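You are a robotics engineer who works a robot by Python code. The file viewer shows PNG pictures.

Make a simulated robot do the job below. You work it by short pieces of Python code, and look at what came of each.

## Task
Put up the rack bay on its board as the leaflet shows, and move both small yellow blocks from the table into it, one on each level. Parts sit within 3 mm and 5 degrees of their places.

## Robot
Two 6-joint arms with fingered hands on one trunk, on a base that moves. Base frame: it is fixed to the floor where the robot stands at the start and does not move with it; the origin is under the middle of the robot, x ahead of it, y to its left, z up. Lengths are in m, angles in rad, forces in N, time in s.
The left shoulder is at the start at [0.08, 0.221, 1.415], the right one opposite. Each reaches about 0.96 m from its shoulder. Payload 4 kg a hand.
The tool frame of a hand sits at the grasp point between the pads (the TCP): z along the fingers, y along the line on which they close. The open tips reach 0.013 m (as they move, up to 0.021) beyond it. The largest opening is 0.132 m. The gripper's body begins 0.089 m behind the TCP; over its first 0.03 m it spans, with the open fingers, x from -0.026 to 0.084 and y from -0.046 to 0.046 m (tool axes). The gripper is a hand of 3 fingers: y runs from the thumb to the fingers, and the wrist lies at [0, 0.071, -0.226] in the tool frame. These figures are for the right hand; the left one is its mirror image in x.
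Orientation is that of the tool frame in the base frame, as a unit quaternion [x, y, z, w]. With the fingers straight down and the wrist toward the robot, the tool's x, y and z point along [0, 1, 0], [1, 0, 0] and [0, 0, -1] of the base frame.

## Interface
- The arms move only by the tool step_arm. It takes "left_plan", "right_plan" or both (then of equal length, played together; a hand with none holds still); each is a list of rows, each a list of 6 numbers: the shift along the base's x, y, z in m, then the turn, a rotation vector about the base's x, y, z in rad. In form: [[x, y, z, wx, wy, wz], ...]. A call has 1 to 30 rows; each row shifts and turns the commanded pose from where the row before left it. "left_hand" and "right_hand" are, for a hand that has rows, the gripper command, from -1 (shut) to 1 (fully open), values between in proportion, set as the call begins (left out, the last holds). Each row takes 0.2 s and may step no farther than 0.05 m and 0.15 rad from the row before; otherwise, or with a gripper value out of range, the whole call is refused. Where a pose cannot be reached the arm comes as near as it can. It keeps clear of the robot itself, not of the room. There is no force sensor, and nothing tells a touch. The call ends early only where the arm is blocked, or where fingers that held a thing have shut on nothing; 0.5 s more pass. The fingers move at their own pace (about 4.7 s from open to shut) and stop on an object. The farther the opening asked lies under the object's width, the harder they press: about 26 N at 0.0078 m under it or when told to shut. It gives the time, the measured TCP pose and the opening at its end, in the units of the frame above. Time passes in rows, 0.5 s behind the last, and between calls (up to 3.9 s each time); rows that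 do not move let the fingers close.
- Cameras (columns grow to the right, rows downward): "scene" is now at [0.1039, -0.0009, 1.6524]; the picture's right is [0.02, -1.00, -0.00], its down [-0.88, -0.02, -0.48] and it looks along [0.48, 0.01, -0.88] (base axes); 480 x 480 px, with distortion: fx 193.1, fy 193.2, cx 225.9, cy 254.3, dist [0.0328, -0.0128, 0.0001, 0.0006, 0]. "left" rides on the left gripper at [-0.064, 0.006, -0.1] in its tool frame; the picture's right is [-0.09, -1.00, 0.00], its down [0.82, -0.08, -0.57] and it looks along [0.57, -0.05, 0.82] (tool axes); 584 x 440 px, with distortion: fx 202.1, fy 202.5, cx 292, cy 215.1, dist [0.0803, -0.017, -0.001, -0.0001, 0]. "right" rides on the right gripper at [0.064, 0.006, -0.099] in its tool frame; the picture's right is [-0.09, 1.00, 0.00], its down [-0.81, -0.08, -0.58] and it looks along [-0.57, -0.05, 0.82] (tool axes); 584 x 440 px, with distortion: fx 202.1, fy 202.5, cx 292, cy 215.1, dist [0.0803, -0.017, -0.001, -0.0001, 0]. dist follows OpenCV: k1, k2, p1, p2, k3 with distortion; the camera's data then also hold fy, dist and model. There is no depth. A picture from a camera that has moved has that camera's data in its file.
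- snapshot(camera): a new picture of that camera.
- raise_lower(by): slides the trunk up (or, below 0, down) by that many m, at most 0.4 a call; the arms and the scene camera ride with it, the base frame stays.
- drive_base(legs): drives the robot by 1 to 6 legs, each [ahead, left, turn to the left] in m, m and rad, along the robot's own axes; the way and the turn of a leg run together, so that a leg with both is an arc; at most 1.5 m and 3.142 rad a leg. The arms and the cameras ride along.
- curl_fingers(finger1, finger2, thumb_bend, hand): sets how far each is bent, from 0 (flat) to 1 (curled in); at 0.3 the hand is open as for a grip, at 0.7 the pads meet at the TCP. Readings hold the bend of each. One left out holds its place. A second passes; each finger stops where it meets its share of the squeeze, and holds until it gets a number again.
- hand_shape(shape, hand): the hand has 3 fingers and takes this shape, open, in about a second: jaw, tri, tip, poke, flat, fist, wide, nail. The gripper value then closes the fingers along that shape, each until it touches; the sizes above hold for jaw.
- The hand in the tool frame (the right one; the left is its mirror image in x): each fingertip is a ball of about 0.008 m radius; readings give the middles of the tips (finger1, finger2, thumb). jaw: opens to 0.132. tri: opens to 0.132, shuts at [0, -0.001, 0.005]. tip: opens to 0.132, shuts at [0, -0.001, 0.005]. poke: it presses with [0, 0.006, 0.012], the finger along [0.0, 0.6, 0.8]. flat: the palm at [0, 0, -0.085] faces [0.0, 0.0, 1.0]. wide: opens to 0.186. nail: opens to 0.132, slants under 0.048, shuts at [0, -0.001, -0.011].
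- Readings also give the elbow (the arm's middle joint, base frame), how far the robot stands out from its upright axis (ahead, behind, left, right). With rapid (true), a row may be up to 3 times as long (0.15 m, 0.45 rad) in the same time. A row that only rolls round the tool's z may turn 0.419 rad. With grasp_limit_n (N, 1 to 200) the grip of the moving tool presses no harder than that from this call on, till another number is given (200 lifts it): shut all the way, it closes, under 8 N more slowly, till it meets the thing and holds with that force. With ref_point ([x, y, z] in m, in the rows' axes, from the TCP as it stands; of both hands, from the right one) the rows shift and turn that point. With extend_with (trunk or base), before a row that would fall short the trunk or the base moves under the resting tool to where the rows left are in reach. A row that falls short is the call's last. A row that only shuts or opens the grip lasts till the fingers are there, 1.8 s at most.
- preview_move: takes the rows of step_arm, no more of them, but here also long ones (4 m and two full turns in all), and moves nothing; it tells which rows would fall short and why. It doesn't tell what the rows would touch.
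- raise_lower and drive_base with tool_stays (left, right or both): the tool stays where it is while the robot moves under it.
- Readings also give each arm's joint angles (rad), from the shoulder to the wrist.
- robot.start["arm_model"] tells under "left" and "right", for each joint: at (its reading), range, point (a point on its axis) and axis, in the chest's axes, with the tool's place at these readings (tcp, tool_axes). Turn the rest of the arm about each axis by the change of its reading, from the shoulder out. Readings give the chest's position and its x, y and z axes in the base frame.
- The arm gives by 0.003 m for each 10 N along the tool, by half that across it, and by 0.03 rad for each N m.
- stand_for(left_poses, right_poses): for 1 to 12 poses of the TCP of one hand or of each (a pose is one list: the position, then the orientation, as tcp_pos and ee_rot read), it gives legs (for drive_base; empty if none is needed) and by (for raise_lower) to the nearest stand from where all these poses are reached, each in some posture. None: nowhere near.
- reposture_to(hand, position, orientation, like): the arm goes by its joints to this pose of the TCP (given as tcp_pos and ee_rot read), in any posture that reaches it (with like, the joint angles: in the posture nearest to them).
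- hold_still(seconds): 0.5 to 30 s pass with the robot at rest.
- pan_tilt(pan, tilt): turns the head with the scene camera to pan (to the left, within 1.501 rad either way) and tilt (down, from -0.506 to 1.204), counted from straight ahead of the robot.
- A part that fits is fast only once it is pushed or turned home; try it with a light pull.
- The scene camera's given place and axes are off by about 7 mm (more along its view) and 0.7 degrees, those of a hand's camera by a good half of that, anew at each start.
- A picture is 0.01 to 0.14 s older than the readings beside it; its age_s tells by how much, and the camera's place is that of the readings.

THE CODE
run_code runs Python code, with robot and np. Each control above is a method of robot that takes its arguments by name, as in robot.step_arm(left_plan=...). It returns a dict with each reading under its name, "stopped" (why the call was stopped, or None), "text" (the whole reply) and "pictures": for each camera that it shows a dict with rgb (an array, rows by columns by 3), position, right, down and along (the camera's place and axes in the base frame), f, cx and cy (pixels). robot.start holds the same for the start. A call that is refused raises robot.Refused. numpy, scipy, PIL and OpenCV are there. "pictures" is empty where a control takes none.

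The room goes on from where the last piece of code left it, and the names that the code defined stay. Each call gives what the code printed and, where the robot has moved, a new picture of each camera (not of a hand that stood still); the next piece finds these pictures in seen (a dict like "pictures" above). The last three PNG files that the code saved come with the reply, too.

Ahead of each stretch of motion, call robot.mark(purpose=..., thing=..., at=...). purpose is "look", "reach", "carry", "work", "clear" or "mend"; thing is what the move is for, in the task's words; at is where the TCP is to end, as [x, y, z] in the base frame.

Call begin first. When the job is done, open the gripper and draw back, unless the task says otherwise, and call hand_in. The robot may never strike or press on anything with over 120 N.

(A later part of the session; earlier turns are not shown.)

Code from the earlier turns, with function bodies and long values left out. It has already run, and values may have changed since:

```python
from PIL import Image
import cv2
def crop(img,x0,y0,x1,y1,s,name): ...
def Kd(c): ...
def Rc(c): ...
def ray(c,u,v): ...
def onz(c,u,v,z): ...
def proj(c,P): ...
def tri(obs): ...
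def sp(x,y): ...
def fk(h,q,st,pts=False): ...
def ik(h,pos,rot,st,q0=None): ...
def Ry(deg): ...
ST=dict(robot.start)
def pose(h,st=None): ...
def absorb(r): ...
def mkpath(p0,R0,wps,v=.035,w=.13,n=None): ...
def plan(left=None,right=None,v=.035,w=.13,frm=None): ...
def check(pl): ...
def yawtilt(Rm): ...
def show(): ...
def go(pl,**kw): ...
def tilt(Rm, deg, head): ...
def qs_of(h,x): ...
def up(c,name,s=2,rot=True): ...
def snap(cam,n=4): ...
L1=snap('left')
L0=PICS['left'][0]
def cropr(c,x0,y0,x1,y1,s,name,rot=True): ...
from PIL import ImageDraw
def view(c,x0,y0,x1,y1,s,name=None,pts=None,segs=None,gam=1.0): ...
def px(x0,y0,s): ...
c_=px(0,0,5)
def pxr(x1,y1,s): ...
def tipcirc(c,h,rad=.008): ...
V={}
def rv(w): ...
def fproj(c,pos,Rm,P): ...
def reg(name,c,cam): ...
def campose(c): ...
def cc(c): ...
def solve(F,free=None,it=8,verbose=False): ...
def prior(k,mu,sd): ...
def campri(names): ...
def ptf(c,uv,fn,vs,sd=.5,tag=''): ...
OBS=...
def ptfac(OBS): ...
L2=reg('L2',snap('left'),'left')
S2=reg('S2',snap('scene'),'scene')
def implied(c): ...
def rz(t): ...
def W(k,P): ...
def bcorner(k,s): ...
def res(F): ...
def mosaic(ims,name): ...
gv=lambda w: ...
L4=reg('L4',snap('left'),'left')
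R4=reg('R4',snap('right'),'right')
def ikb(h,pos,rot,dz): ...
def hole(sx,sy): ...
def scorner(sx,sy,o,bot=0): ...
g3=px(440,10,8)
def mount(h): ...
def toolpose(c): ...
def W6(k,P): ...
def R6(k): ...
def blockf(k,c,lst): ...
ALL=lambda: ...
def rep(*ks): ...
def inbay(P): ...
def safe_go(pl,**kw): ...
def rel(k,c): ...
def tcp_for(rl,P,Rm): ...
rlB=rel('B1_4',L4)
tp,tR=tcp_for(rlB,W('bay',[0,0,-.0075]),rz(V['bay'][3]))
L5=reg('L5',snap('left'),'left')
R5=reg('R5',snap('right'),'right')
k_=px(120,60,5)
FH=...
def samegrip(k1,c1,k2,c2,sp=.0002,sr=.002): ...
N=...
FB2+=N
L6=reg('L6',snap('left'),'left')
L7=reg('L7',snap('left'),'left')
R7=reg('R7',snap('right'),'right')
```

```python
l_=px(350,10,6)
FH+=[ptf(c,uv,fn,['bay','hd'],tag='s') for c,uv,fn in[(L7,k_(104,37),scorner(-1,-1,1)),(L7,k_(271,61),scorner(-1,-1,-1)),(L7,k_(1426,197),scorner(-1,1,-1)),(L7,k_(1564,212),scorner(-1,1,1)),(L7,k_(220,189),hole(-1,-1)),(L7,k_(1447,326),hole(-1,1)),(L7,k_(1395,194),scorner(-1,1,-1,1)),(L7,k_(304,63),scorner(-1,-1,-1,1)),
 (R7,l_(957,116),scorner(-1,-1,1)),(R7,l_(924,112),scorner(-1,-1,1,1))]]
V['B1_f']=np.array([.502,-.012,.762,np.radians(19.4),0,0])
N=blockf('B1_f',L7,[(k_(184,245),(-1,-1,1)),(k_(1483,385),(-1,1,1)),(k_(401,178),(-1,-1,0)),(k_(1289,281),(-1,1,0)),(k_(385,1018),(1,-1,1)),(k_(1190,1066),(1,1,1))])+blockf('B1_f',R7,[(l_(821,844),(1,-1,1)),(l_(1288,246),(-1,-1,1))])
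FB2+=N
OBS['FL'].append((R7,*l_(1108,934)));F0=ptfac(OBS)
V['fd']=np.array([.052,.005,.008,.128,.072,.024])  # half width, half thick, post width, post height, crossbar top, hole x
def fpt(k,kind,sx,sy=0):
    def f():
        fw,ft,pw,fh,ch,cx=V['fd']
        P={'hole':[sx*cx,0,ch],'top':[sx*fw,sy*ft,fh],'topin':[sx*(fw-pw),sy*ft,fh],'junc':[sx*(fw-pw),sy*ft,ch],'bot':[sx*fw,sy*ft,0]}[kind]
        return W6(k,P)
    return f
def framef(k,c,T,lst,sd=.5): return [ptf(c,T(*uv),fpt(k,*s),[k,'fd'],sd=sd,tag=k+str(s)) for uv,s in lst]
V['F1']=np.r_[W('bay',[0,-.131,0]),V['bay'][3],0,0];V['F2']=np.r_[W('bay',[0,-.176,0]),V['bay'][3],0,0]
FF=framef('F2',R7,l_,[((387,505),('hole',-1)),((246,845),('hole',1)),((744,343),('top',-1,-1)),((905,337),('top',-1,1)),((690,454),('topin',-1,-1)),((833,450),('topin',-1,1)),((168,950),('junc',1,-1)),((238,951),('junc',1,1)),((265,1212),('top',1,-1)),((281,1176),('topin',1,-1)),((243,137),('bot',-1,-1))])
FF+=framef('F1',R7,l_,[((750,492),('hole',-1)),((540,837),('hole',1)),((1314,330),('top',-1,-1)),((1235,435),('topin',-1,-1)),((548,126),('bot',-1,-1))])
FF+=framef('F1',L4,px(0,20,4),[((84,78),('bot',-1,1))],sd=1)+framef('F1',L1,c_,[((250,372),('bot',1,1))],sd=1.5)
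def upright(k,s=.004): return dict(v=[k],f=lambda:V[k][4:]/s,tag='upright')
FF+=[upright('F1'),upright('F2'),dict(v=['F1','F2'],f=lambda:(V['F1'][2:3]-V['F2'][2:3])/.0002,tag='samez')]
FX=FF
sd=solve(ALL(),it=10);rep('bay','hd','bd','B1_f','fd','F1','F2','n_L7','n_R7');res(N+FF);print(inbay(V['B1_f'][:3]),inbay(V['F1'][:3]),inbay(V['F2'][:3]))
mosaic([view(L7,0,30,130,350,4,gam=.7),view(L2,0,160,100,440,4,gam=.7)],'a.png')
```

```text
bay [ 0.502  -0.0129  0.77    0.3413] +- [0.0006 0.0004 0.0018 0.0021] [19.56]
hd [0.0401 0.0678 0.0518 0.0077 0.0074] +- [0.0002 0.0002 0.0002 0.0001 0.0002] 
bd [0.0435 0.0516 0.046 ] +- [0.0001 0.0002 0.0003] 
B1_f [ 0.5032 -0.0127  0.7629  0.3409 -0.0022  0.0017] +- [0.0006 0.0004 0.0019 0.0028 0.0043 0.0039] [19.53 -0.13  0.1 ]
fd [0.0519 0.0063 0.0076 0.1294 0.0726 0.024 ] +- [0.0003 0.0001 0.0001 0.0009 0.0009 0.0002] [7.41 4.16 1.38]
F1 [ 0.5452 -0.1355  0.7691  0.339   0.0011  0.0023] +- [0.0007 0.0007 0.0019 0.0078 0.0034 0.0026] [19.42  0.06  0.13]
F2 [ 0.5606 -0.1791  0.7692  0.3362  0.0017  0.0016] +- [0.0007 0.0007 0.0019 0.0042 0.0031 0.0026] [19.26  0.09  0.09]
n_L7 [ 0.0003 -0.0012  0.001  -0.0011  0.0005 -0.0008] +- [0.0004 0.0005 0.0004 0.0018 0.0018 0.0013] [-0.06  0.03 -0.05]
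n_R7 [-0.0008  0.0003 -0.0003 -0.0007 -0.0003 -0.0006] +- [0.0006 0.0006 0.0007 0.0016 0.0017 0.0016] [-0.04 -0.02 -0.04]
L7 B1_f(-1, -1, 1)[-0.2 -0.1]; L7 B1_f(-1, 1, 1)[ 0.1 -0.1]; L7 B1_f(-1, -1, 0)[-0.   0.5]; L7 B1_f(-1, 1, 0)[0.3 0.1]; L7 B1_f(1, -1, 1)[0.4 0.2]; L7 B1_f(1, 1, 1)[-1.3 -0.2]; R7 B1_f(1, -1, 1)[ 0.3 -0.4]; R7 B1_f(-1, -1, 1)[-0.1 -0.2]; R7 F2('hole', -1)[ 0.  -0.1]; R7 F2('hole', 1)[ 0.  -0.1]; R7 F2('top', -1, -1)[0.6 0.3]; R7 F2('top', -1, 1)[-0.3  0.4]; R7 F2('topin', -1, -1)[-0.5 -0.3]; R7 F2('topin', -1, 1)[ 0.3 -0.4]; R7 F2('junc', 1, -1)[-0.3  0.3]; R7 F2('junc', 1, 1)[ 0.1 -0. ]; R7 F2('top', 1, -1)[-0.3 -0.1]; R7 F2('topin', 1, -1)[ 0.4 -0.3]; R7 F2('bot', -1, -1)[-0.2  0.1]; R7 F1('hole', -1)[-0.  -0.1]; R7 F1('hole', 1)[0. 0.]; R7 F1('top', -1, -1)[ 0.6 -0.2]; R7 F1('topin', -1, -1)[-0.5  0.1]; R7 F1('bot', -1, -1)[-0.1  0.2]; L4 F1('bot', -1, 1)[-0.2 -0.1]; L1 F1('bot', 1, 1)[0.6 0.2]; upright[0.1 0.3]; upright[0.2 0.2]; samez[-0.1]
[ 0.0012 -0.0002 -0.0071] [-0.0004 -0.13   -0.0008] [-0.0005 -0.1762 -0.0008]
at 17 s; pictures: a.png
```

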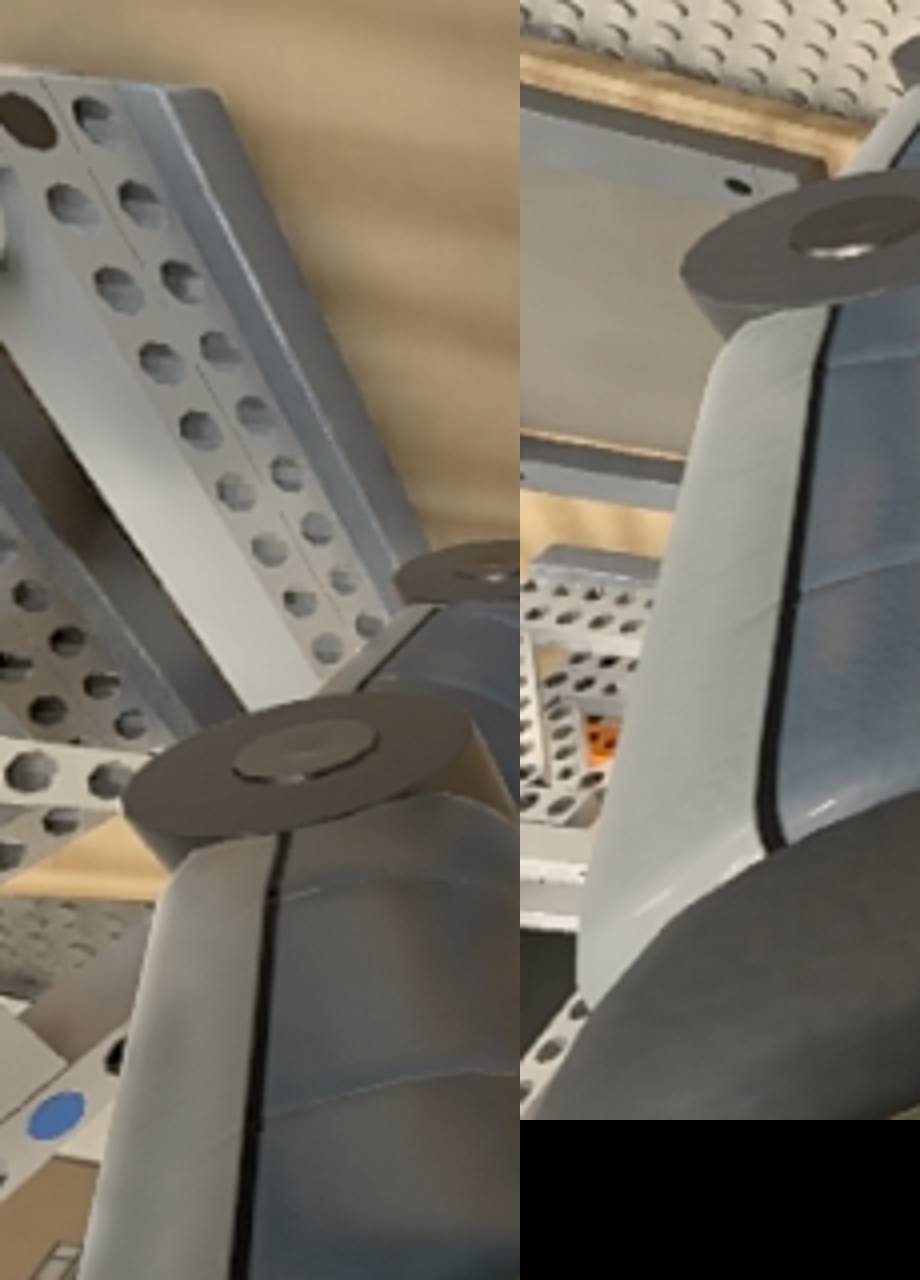

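```python
def rect(c,O,ex,ey,xr,yr,s=4000,gam=.7,grid=.008):
    xs=np.arange(xr[0],xr[1],1/s);ys=np.arange(yr[1],yr[0],-1/s);X,Y=np.meshgrid(xs,ys)
    P=np.array(O)+X.reshape(-1,1)*np.array(ex)+Y.reshape(-1,1)*np.array(ey)
    cp=campose(c);Q=(P-cp[0])@cp[1];bad=(Q[:,2]<=0)|((Q[:,0]**2+Q[:,1]**2)>3.2*Q[:,2]**2)
    uv=fproj(c,*cp,P);uv[bad]=-10;uv=uv.reshape(len(ys),len(xs),2).astype(np.float32)
    o=cv2.remap(c['rgb'],uv[...,0],uv[...,1],cv2.INTER_CUBIC);o=(255*(o/255.)**gam).astype(np.uint8)
    im=Image.fromarray(o);d=ImageDraw.Draw(im)
    if grid:
        for gx in np.arange(np.ceil(xr[0]/grid),xr[1]/grid)*grid:
            for gy in np.arange(np.ceil(yr[0]/grid),yr[1]/grid)*grid:
                x=(gx-xr[0])*s;y=(yr[1]-gy)*s;col=(255,0,0) if abs(gx)<1e-6 or abs(gy)<1e-6 else (0,255,0);d.ellipse([x-1,y-1,x+1,y+1],fill=col)
    return im
ex=R6('F1')[:,0];ez=np.array([0,0,1.])
mosaic([rect(c,W6('F1',[0,.006,0]),ex,ez,(-.06,.06),(-.012,.135)) for c in(L4,L5,L2)],'a.png')
mosaic([rect(R7,W6(k,[0,-.006,0]),ex,ez,(-.06,.06),(-.012,.135)) for k in('F1','F2')],'b.png')
```

```text
at 17 s; pictures: a.png, b.png
```

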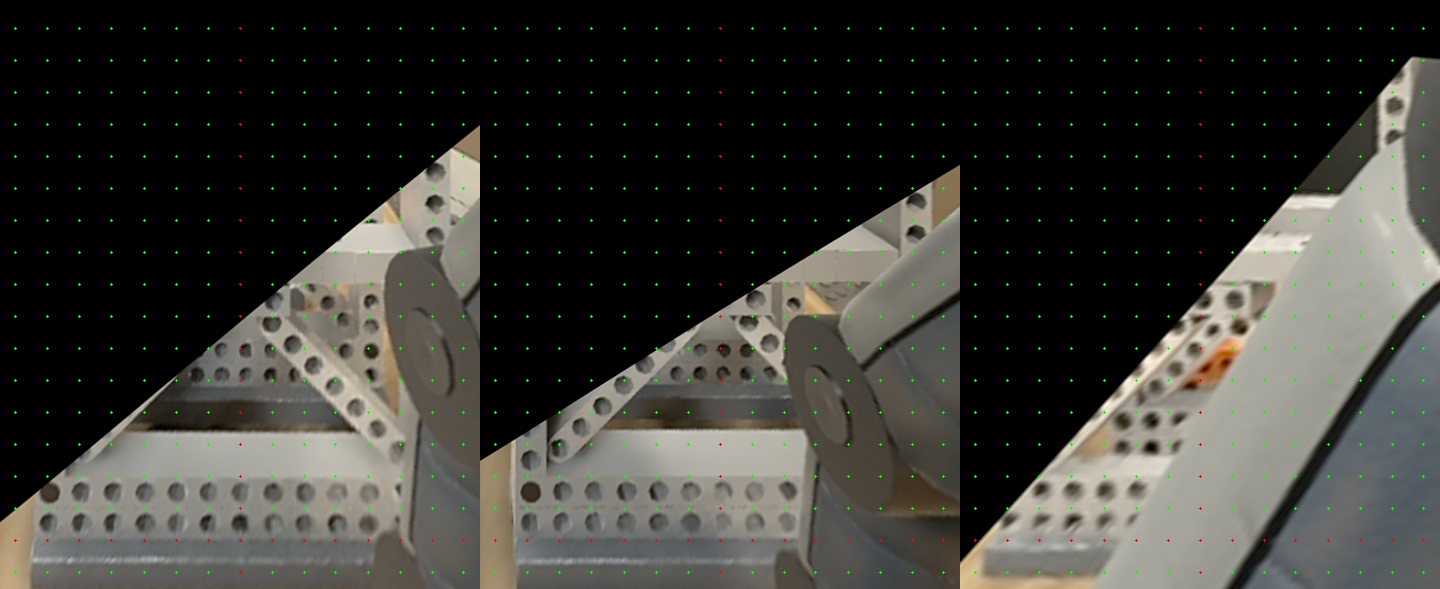

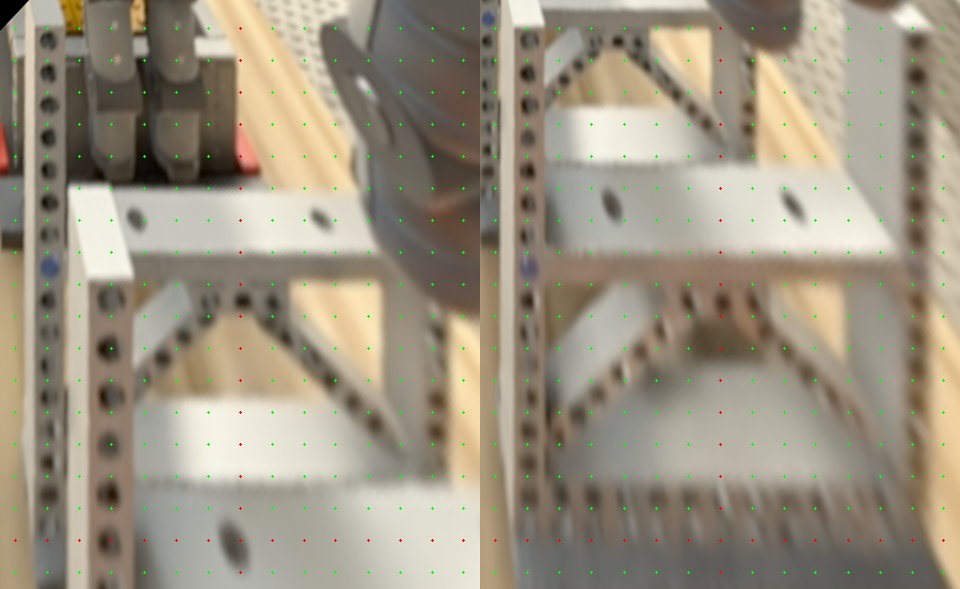

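```python
def tips_in(c,ch,h,rad=.008):
    pp,RR=toolpose(ch);out=[];cp=campose(c)
    for t in ch['st'][h+'_fingertips']:
        P=pp+RR@np.array(t);d=P-cp[0];d/=np.linalg.norm(d);e1=np.cross(d,[0,0,1.]);e1/=np.linalg.norm(e1);e2=np.cross(d,e1)
        out+=list(fproj(c,*cp,[P+rad*(np.cos(x)*e1+np.sin(x)*e2) for x in np.linspace(0,6.28,40)]))
    return out
mosaic([view(R4,500,105,584,190,8,segs=tips_in(R4,L4,'left'),gam=.6),view(R7,455,65,540,150,8,segs=tips_in(R7,L7,'left'),gam=.6)],'a.png')
print('beam tip',tri([(cc(L7),493,155),(cc(L0),455,213),(cc(L4),447,40)]))
for uv in[(200,277),(198,298),(167,297),(185,274)]: print(onz(S2,*uv,.82))
view(S2,100,200,230,320,8,'b.png')
def simcam(h,P,Rm):
    t,M=mount(h);return np.array(P)+Rm@t,Rm@M
keys=[W('bay',x) for x in[(-.04,.068,0),(.04,.068,0),(-.024,.068,.072),(.024,.068,.072),(-.024,-.068,.072),(.024,-.068,.072),(0,-.13,.07),(.04,-.068,0)]]
ims=[]
for P,Rm in [((.57,.19,.835),tilt(Ry(-105),48,-95)),((.57,.18,.83),tilt(Ry(-135),50,-95)),((.57,.18,.82),tilt(Ry(-165),40,-95))]:
    cp=simcam('left',P,Rm);m,q=ikb('left',P,Rm,.05)
    print('cam',cp[0],'margin',round(m,2),q.round(2),'wrist',np.array(P)+Rm@[0,.071,-.226],'thumb',np.array(P)+Rm@[0,-.084,0],'fing',np.array(P)+Rm@[0,.084,0])
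    ims.append(view(L0,0,0,584,440,1,pts=fproj(L0,*cp,keys)))
mosaic(ims,'c.png')
```

```text
beam tip (array([0.4331, 0.1183, 0.7497]), [0.0008, 0.0012, 0.0006])
[0.4318 0.1289 0.82  ]
[0.3341 0.1289 0.82  ]
[0.3356 0.2643 0.82  ]
[0.445  0.1996 0.82  ]
cam [0.5149 0.2741 0.8969] margin 0.65 [ 0.18  0.35 -0.    1.08  0.17 -1.36 -2.  ] wrist [0.5683 0.3118 1.0382] thumb [0.5894 0.2439 0.7735] fing [0.5506 0.1361 0.8965]
cam [0.5285 0.2845 0.866 ] margin 0.48 [ 0.21  0.27  0.    1.12  0.44 -1.09 -2.52] wrist [0.5366 0.3216 1.0169] thumb [0.6274 0.2165 0.7807] fing [0.5126 0.1435 0.8793]
cam [0.5544 0.29   0.8599] margin -0.12 [ 0.2   0.2   0.    1.19  0.65 -0.92 -3.12] wrist [0.5146 0.312  1.0087] thumb [0.6506 0.195  0.8015] fing [0.4894 0.165  0.8385]
at 17 s; pictures: a.png, b.png, c.png
```

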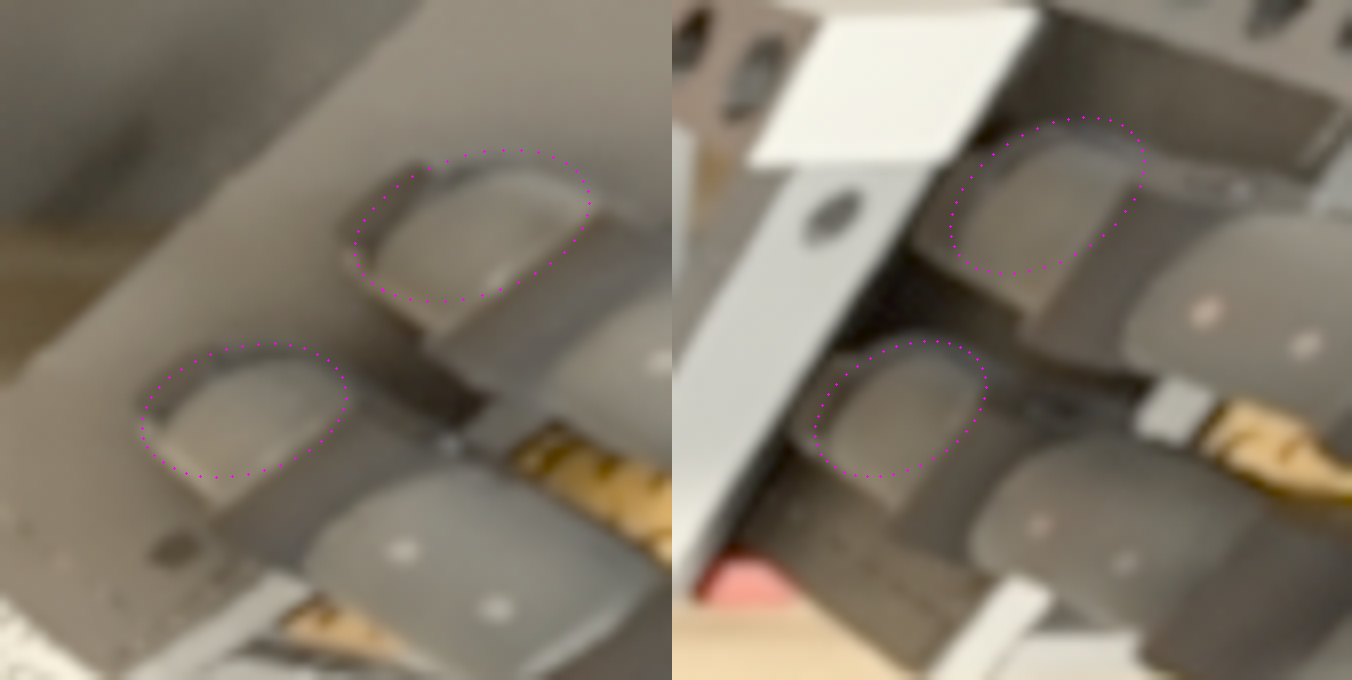

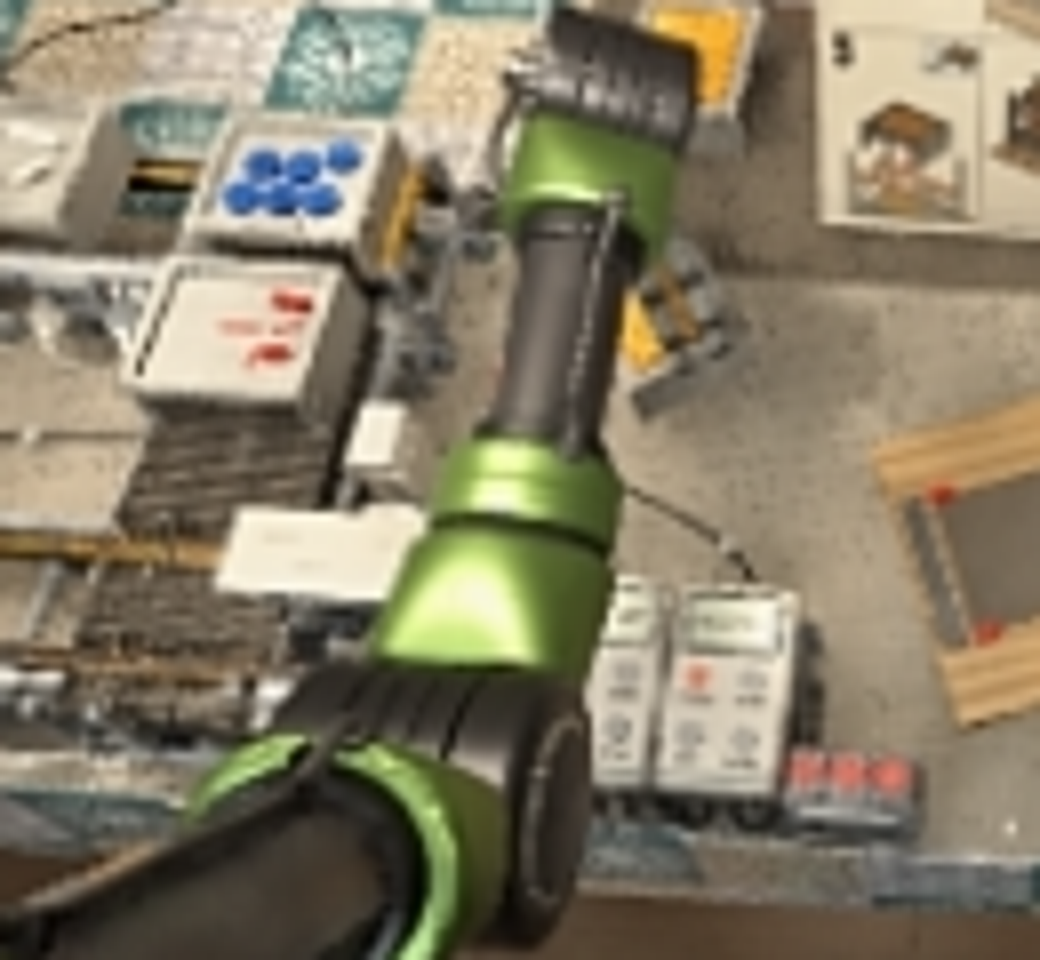

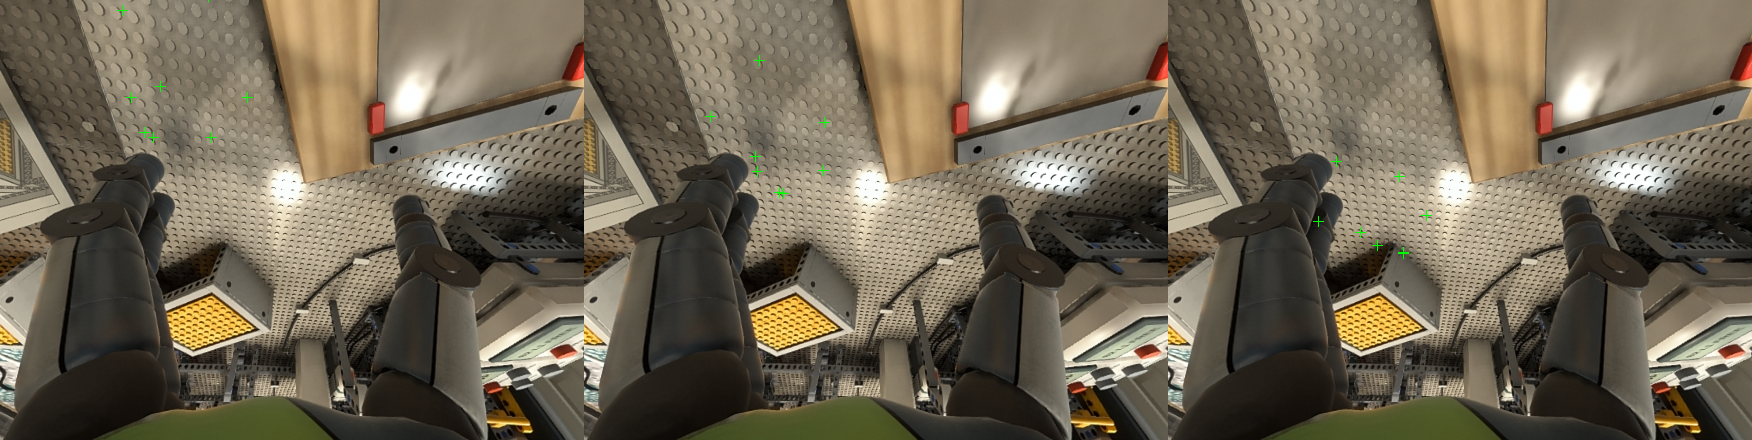

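```python
print('post base',tri([(cc(L0),333,301),(cc(L4),528,178),(cc(L5),505,268)]))
P=tri([(cc(L0),333,301),(cc(L4),528,178),(cc(L5),505,268)])[0]
print('pillar base',onz(cc(L0),297,340,.75),onz(cc(L0),323,340,.75))
Q=onz(cc(L0),310,340,.75)
pts=[[P[0],P[1],z] for z in np.arange(.75,.93,.03)]+[[Q[0],Q[1],z] for z in np.arange(.75,.93,.03)]
view(L0,260,280,420,420,5,'a.png',pts=proj(cc(L0),pts))
S7=snap('scene')
mosaic([view(S7,110,210,210,310,8,pts=proj(S7,pts)),view(S7,110,210,210,310,8)],'b.png')
view(L5,470,180,584,400,5,'c.png',pts=proj(cc(L5),pts))
```

```text
post base (array([0.51  , 0.258 , 0.7513]), [0.0015, 0.0008, 0.0012])
pillar base [0.5428 0.3677 0.75  ] [0.503  0.3639 0.75  ]
at 17 s; pictures: a.png, b.png, c.png
```

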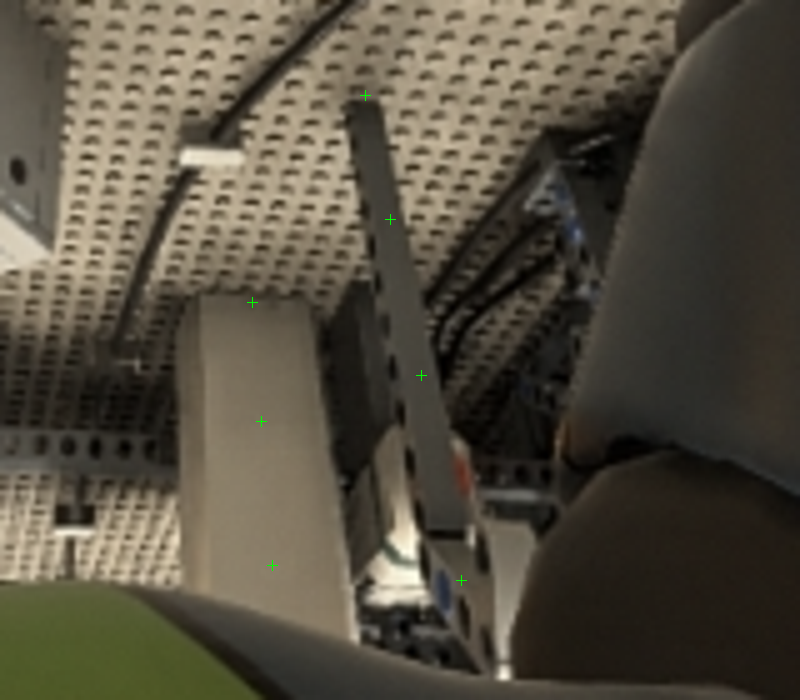

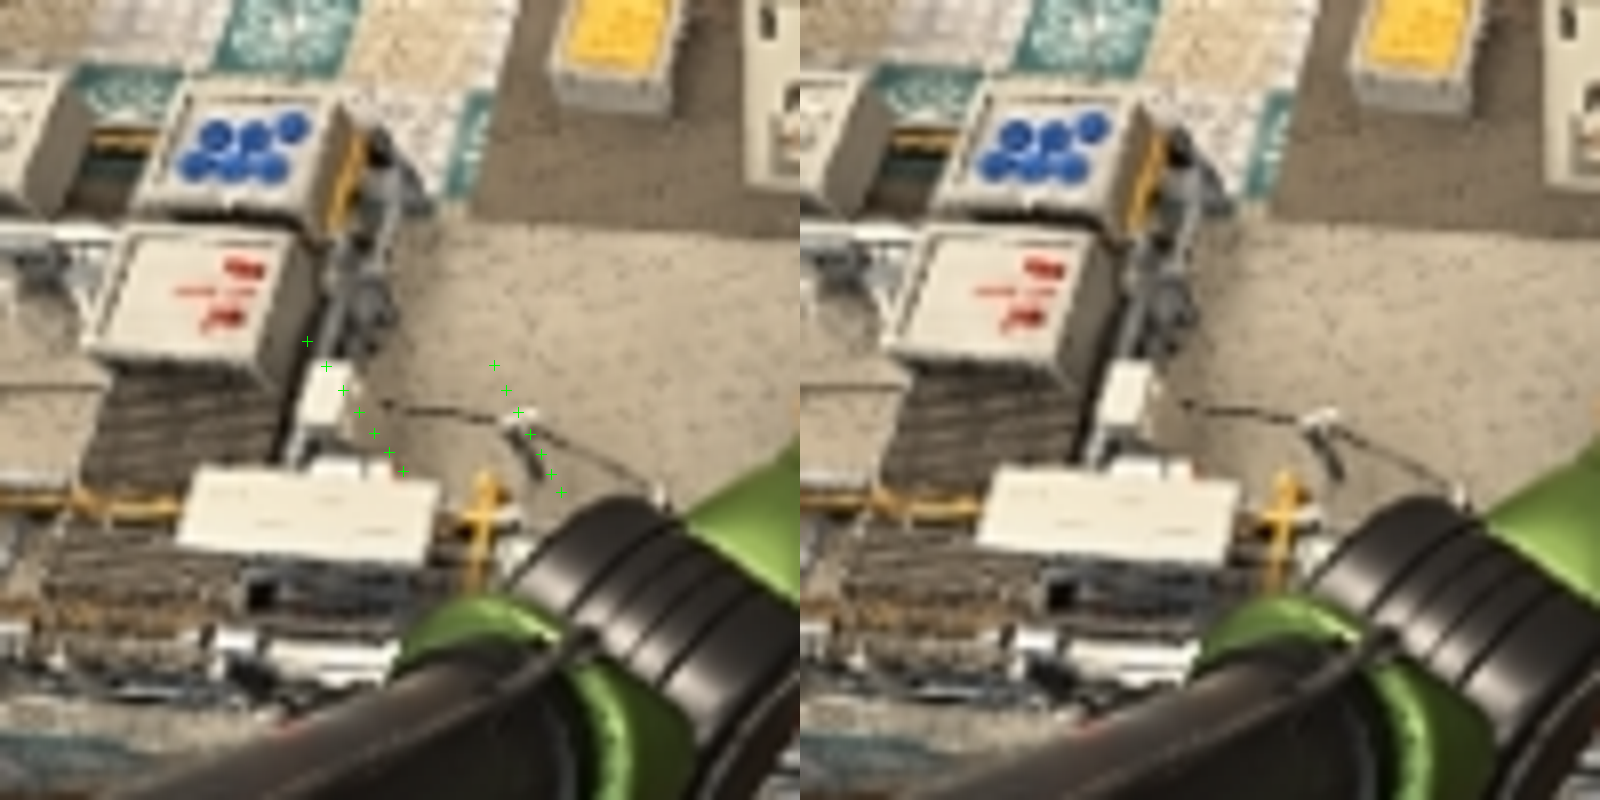

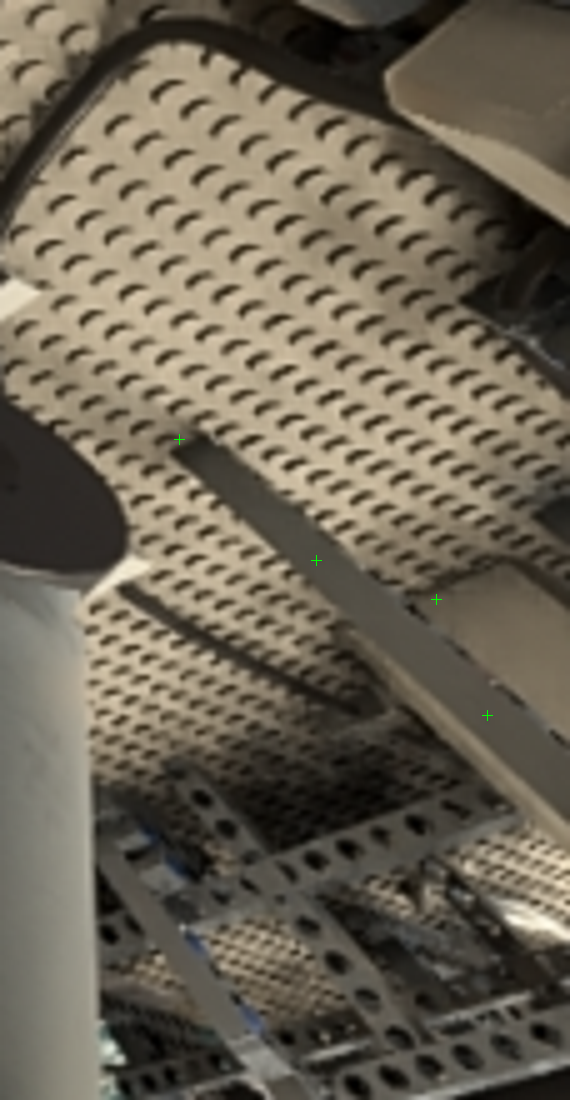

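```python
def armpts(h,x,dz=0):
    out=[]
    for q,P,Rm in zip(qs_of(h,x),x[1],x[2].as_matrix()):
        _,_,J=fk(h,q,ST,True);ch=[J[3],J[4],J[5],J[6],P+Rm@[0,0,-.1],P]
        out.append(np.concatenate([np.linspace(ch[i],ch[i+1],6) for i in range(5)]))
    return out
def gap(pl):
    return np.array([np.linalg.norm(a_[:,None]-b_[None],axis=2).min() for a_,b_ in zip(armpts('left',pl['left']),armpts('right',pl['right']))]).round(3)
YB=np.degrees(V['bay'][3])
PO,RO=np.array([.615,.165,.845]),tilt(Ry(-150),50,-110)
f1=W('bay',[0,-.130,0])
pl=plan(left=[([.503,-.011,.84],Ry(-71)),([.55,.08,.875],tilt(Ry(-105),22,-110)),(PO,RO)],
        right=[([.575,-.215,.938],tilt(Ry(112),6,25)),([f1[0]+.002,f1[1]-.006,.925],Ry(YB+90)),([f1[0],f1[1],.872],Ry(YB+90))],v=.03,w=.11)
check(pl);print(gap(pl));print(fproj(L0,*simcam('left',PO,RO),keys).round())
assert gap(pl).min()>.135
robot.mark(purpose='reach',thing='first upright frame of the rack bay',at=[float(f1[0]),float(f1[1]),.8425])
safe_go(pl,right_hand=gv(.028))
L8=reg('L8',snap('left'),'left');R8=reg('R8',snap('right'),'right');print(implied(L8),implied(R8),ST['right_fingertips'])
view(R8,130,0,530,300,4,'a.png');view(L8,80,20,300,240,6,'b.png',gam=.8)
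```

```text
left 18 min [-0.59  0.31 -0.    0.71 -0.46 -1.99 -2.79] max [ 0.16  0.56  0.    1.34  0.52 -1.08 -0.63] end [ 0.16  0.56 -0.    0.71  0.52 -1.08 -2.79]
right 18 min [-0.33  0.19  0.    1.41 -0.71 -1.73 -1.96] max [ 0.01  0.24  0.    1.66 -0.55 -1.37 -1.63] end [-0.33  0.24  0.    1.41 -0.7  -1.62 -1.63]
every row is in reach
left fingertips at the last pose, as now bent (base frame): [[0.554, 0.152, 0.876], [0.567, 0.137, 0.888], [0.667, 0.18, 0.803]]
right fingertips at the last pose, as now bent (base frame): [[0.511, -0.07, 0.866], [0.533, -0.062, 0.866], [0.572, -0.206, 0.868]]
[0.198 0.183 0.161 0.157 0.161 0.171 0.185 0.2   0.214 0.226 0.239 0.253
 0.267 0.274 0.282 0.29  0.297 0.305 0.309]
[[182.  61.]
 [238. 102.]
 [136. 107.]
 [172. 136.]
 [194. 178.]
 [216. 195.]
 [217. 200.]
 [254. 171.]]
left [0.6152 0.166  0.8459] (np.float64(-162.13), array([-14.76, -41.15])) 0.1208 [0.34, 0.34, 0.34]
right [ 0.5467 -0.1354  0.8727] (np.float64(109.81), array([ 0.02, -0.11])) 0.0281 [0.62, 0.62, 0.61]
t 22.5 stopped None chest [0.0039, 0.0002, 1.464]
(array([-0.0661,  0.0073, -0.0995]), array([-0.4618,  0.5058, -1.6063]), array([-0.0031,  0.0014,  0.0015])) (array([ 0.0654,  0.0067, -0.0979]), array([-0.463 , -0.5083,  1.6063]), array([-0.0029,  0.0009,  0.0007])) [[0.012, 0.0224, 0.0058], [-0.0124, 0.0211, 0.0047], [0.0001, -0.0231, 0.0036]]
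at 23 s; pictures: scene, right, left, a.png, b.png
```

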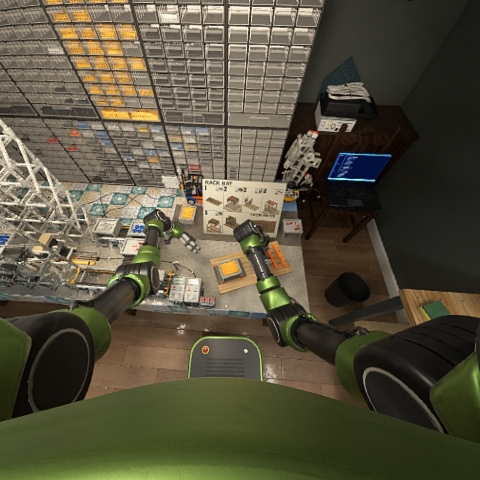

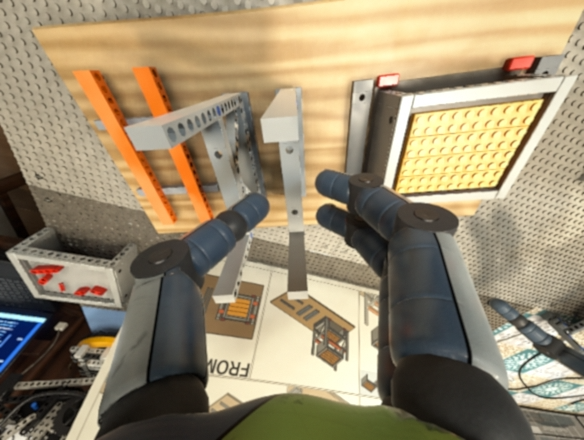

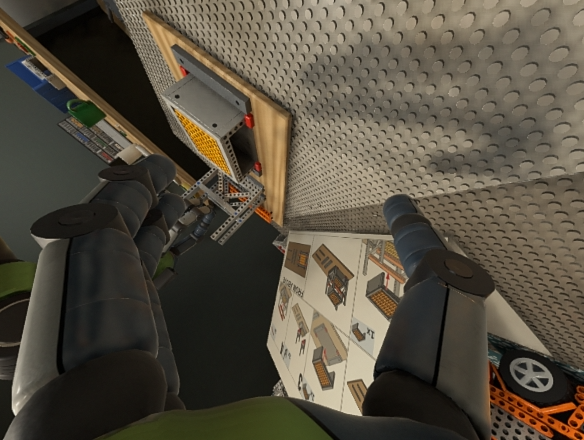

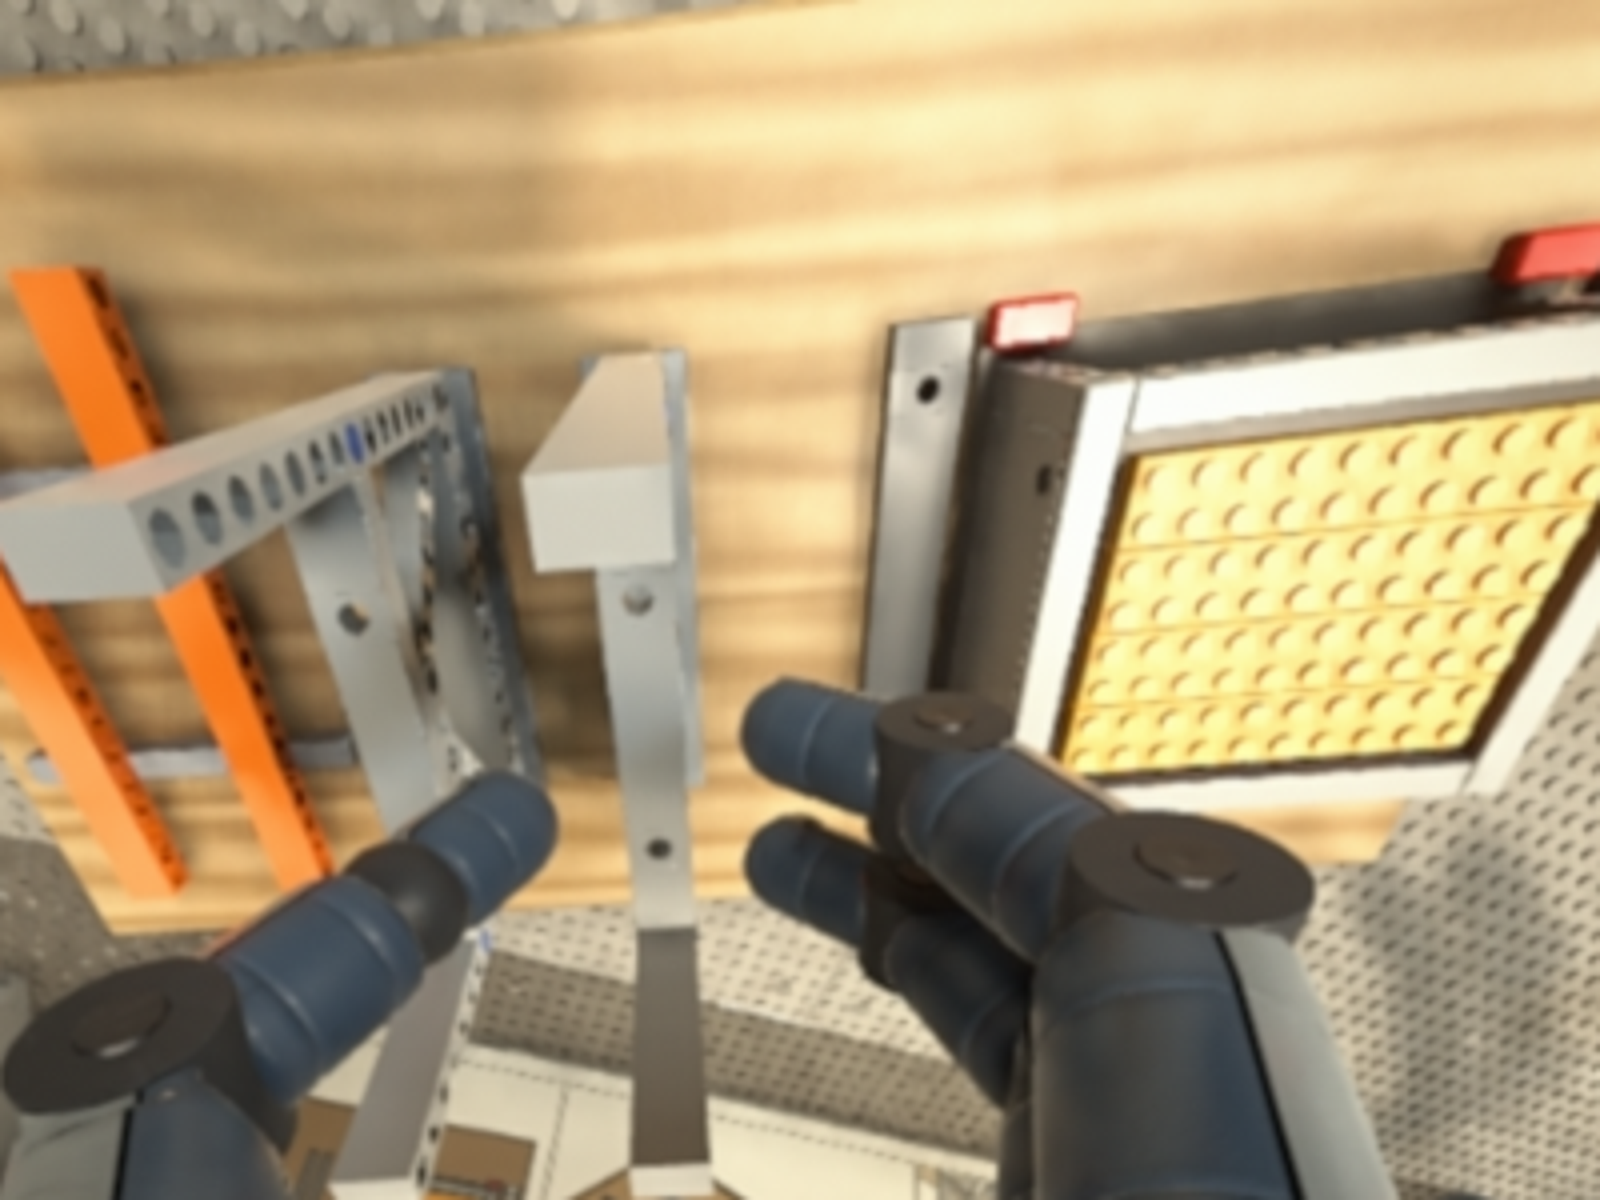

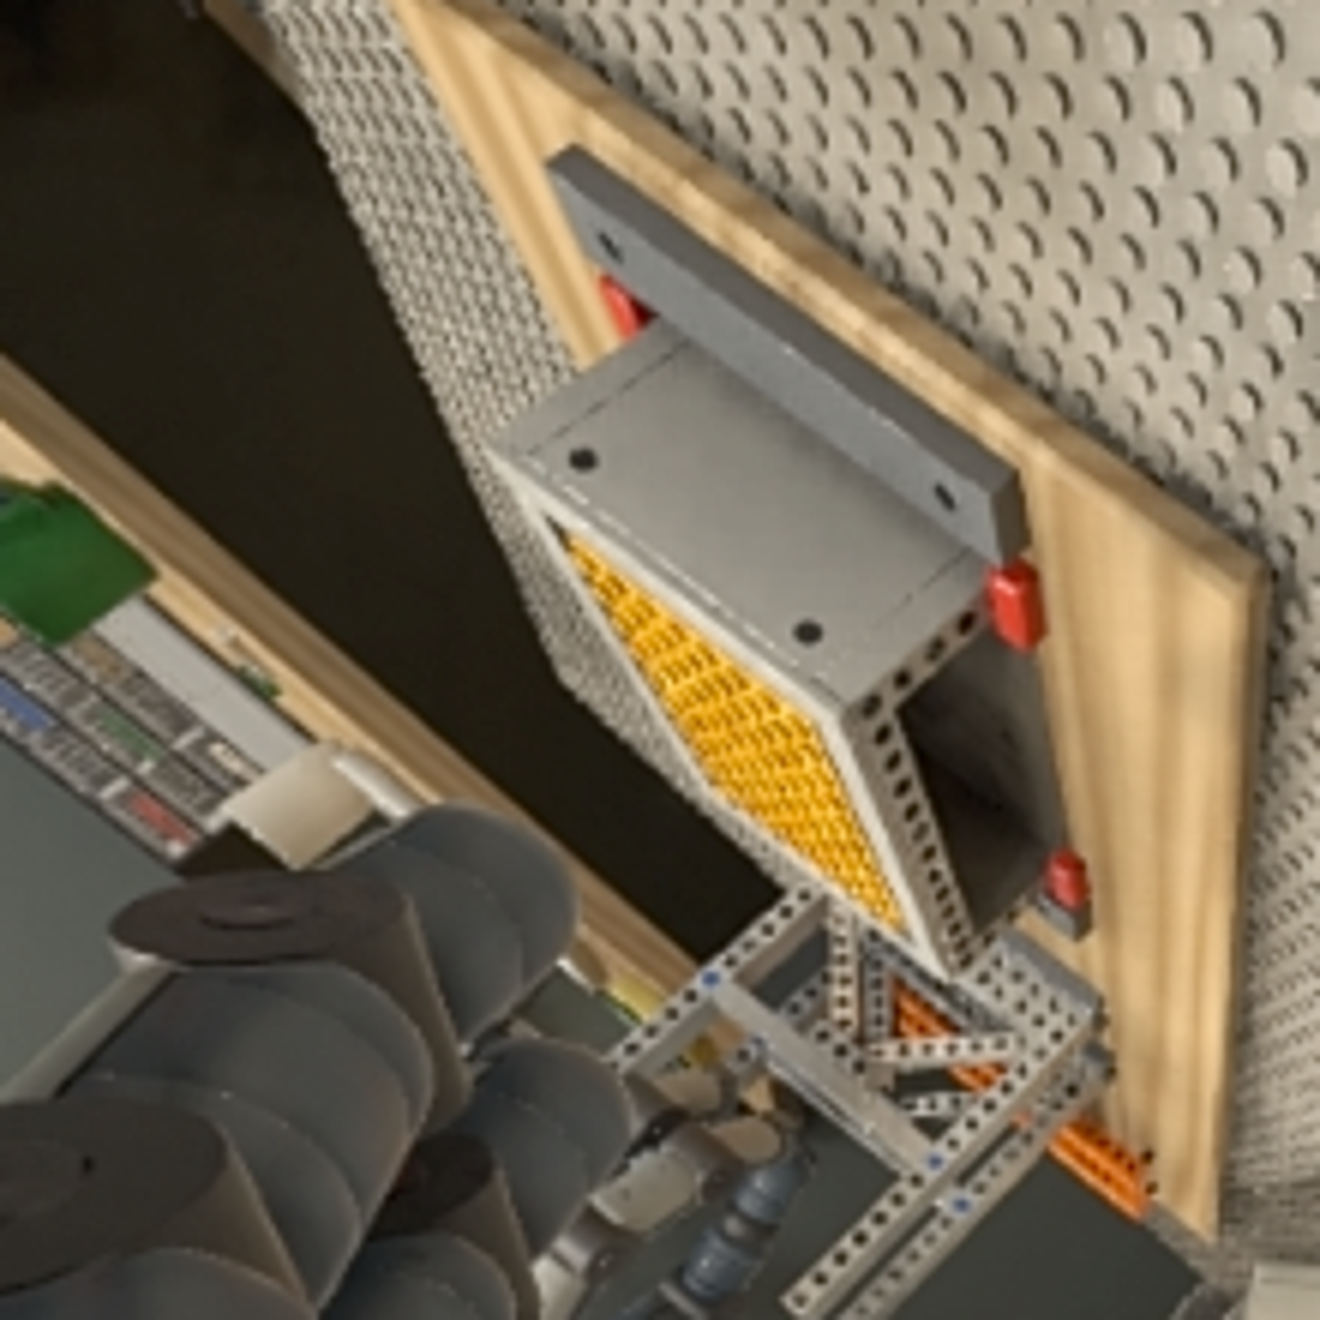

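```python
m_=px(130,0,4);n_=px(80,20,6)
def fpt(k,kind,sx,sy=0):
    def f():
        fw,ft,pw,fh,ch,cx=V['fd']
        P={'hole':[sx*cx,0,ch],'top':[sx*fw,sy*ft,fh],'topin':[sx*(fw-pw),sy*ft,fh],'junc':[sx*(fw-pw),sy*ft,ch],'bot':[sx*fw,sy*ft,0],'blue':[sx*(fw-pw/2),sy*ft,ch-.004]}[kind]
        return W6(k,P)
    return f
def bayf(c,T,lst): return [ptf(c,T(*uv),hole(*s) if len(s)==2 else scorner(*s),['bay','hd'],tag='bay'+str(s)) for uv,s in lst]
N=framef('F1',R8,m_,[((522,473),('top',-1,-1)),((668,464),('top',-1,1)),((537,574),('topin',-1,-1)),((673,565),('topin',-1,1)),((637,599),('hole',-1)),((659,848),('hole',1)),((636,928),('junc',1,-1)),((696,926),('junc',1,1)),((630,1167),('topin',1,-1)),((709,1164),('topin',1,1)),((600,355),('bot',-1,-1)),((660,352),('bot',-1,1))])
N+=framef('F2',R8,m_,[((352,617),('hole',-1)),((127,502),('top',-1,1)),((167,594),('topin',-1,1)),((25,603),('topin',-1,-1)),((332,1183),('topin',1,-1)),((378,374),('bot',-1,-1)),((436,371),('bot',-1,1)),((354,441),('blue',-1,1))])
N+=framef('F1',L8,n_,[((711,978),('blue',-1,1)),((934,1161),('blue',1,1))])+framef('F2',L8,n_,[((961,1204),('blue',1,1))])+framef('F1',R7,l_,[((818,251),('blue',-1,-1))])+framef('F2',R7,l_,[((418,263),('blue',-1,-1))])
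N+=bayf(R8,m_,[((928,390),(-1,-1)),((896,324),(-1,-1,1)),((974,318),(-1,-1,-1))])+bayf(L8,n_,[((610,246),(-1,1)),((944,497),(1,1)),((546,163),(-1,1,1)),((991,492),(1,1,1)),((1001,565),(1,1,-1)),((574,143),(-1,1,1,1)),((1017,470),(1,1,1,1))])
N+=blockf('B1_f',R8,[(m_(1089,383),(-1,-1,1)),(m_(1497,795),(1,1,1))])+blockf('B1_f',L8,[(n_(492,445),(-1,1,1)),(n_(838,714),(1,1,1)),(n_(950,980),(1,-1,1))])
OBS['FL']+=[(R8,*m_(1375,859)),(L8,*n_(1252,584))];OBS['FR']+=[(R8,*m_(108,934)),(L8,*n_(1216,1243))];F0=ptfac(OBS)
FX=FX+N
sd=solve(ALL(),it=10);rep('m_left','m_right','bay','hd','bd','B1_f','fd','F1','F2','n_L8','n_R8');res(N);print(inbay(V['B1_f'][:3]),inbay(V['F1'][:3]),inbay(V['F2'][:3]))
tp,tR=toolpose(R8);print('tool',tp,yawtilt(tR),'crossbar mid in tool',tR.T@(W6('F1',[0,0,.068])-tp))
mosaic([view(R8,220,150,380,250,5,segs=tips_in(R8,R8,'right'),gam=.7),view(L8,170,180,230,240,10,segs=tips_in(L8,R8,'right'),gam=.6)],'a.png')
```

```text
m_left [ 0.0029  0.0019  0.0016  0.0004  0.009  -0.0011] +- [0.0005 0.0009 0.0009 0.0016 0.0016 0.0015] [ 0.02  0.51 -0.07]
m_right [ 0.      0.0006 -0.0011  0.0068 -0.002  -0.0084] +- [0.0005 0.0009 0.0009 0.002  0.0017 0.0017] [ 0.39 -0.11 -0.48]
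bay [ 0.5017 -0.013   0.7697  0.3412] +- [0.0006 0.0004 0.0011 0.0019] [19.55]
hd [0.0401 0.0679 0.0518 0.0077 0.0073] +- [0.0002 0.0002 0.0002 0.0001 0.0002] 
bd [0.0435 0.0517 0.046 ] +- [0.0001 0.0002 0.0003] 
B1_f [ 0.503  -0.0129  0.7625  0.3392 -0.001   0.0017] +- [0.0006 0.0004 0.0012 0.0023 0.0029 0.0034] [19.44 -0.06  0.1 ]
fd [0.0518 0.0062 0.0077 0.1275 0.0715 0.024 ] +- [0.0002 0.0001 0.0001 0.0006 0.0006 0.0002] [7.31 4.1  1.38]
F1 [ 0.5449 -0.1356  0.7696  0.339  -0.0026  0.0024] +- [0.0006 0.0005 0.0012 0.0026 0.0021 0.0021] [19.42 -0.15  0.14]
F2 [ 0.5603 -0.1794  0.7695  0.3387 -0.0074  0.001 ] +- [0.0006 0.0006 0.0012 0.0029 0.0021 0.0021] [19.4  -0.42  0.06]
n_L8 [ 0.0013 -0.      0.0011 -0.0014 -0.0007  0.001 ] +- [0.0005 0.0007 0.0006 0.0016 0.0017 0.0015] [-0.08 -0.04  0.06]
n_R8 [ 0.0003  0.0004  0.0003  0.0011 -0.0007  0.0011] +- [0.0004 0.0005 0.0004 0.0014 0.0014 0.0014] [ 0.06 -0.04  0.06]
R8 F1('top', -1, -1)[-0.3  0.8]; R8 F1('top', -1, 1)[ 0.2 -0.1]; R8 F1('topin', -1, -1)[-0.2 -0.3]; R8 F1('topin', -1, 1)[ 0.4 -0.8]; R8 F1('hole', -1)[-0.1 -0.1]; R8 F1('hole', 1)[-0.1  0. ]; R8 F1('junc', 1, -1)[0.  0.3]; R8 F1('junc', 1, 1)[-0.2 -0.1]; R8 F1('topin', 1, -1)[-0.3  0.1]; R8 F1('topin', 1, 1)[ 0.4 -0. ]; R8 F1('bot', -1, -1)[0.3 0.3]; R8 F1('bot', -1, 1)[ 0.2 -0.4]; R8 F2('hole', -1)[0.  0.3]; R8 F2('top', -1, 1)[-0.5 -0.2]; R8 F2('topin', -1, 1)[-0.1  0.4]; R8 F2('topin', -1, -1)[0.4 0. ]; R8 F2('topin', 1, -1)[-0.7  0.1]; R8 F2('bot', -1, -1)[ 0.9 -0. ]; R8 F2('bot', -1, 1)[ 1.1 -0.4]; R8 F2('blue', -1, 1)[-0.6  0.3]; L8 F1('blue', -1, 1)[0.3 0. ]; L8 F1('blue', 1, 1)[ 0.6 -0.1]; L8 F2('blue', 1, 1)[ 0.6 -0. ]; R7 F1('blue', -1, -1)[-0.1 -0.5]; R7 F2('blue', -1, -1)[-0.1 -0.1]; R8 bay(-1, -1)[-0.2 -0.1]; R8 bay(-1, -1, 1)[0.1 0.5]; R8 bay(-1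, -1, -1)[ 0.1 -0.4]; L8 bay(-1, 1)[ 0.4 -0. ]; L8 bay(1, 1)[ 0.5 -0.2]; L8 bay(-1, 1, 1)[-0.5 -0.1]; L8 bay(1, 1, 1)[-0.2  0.5]; L8 bay(1, 1, -1)[0.5 0.6]; L8 bay(-1, 1, 1, 1)[ 0.2 -0.2]; L8 bay(1, 1, 1, 1)[ 0.4 -0. ]; R8 B1_f(-1, -1, 1)[-0.   0.9]; R8 B1_f(1, 1, 1)[-0.2 -1.2]; L8 B1_f(-1, 1, 1)[-1.3 -0.4]; L8 B1_f(1, 1, 1)[-0.4  0.1]; L8 B1_f(1, -1, 1)[-0.1  0.8]
[ 0.0012 -0.0002 -0.0072] [-0.0003 -0.13   -0.0001] [-0.0005 -0.1764 -0.0002]
tool [ 0.5466 -0.1354  0.8706] (np.float64(109.97), array([ 0.08, -0.  ])) crossbar mid in tool [0.0015 0.0005 0.0331]
at 23 s; pictures: a.png
```

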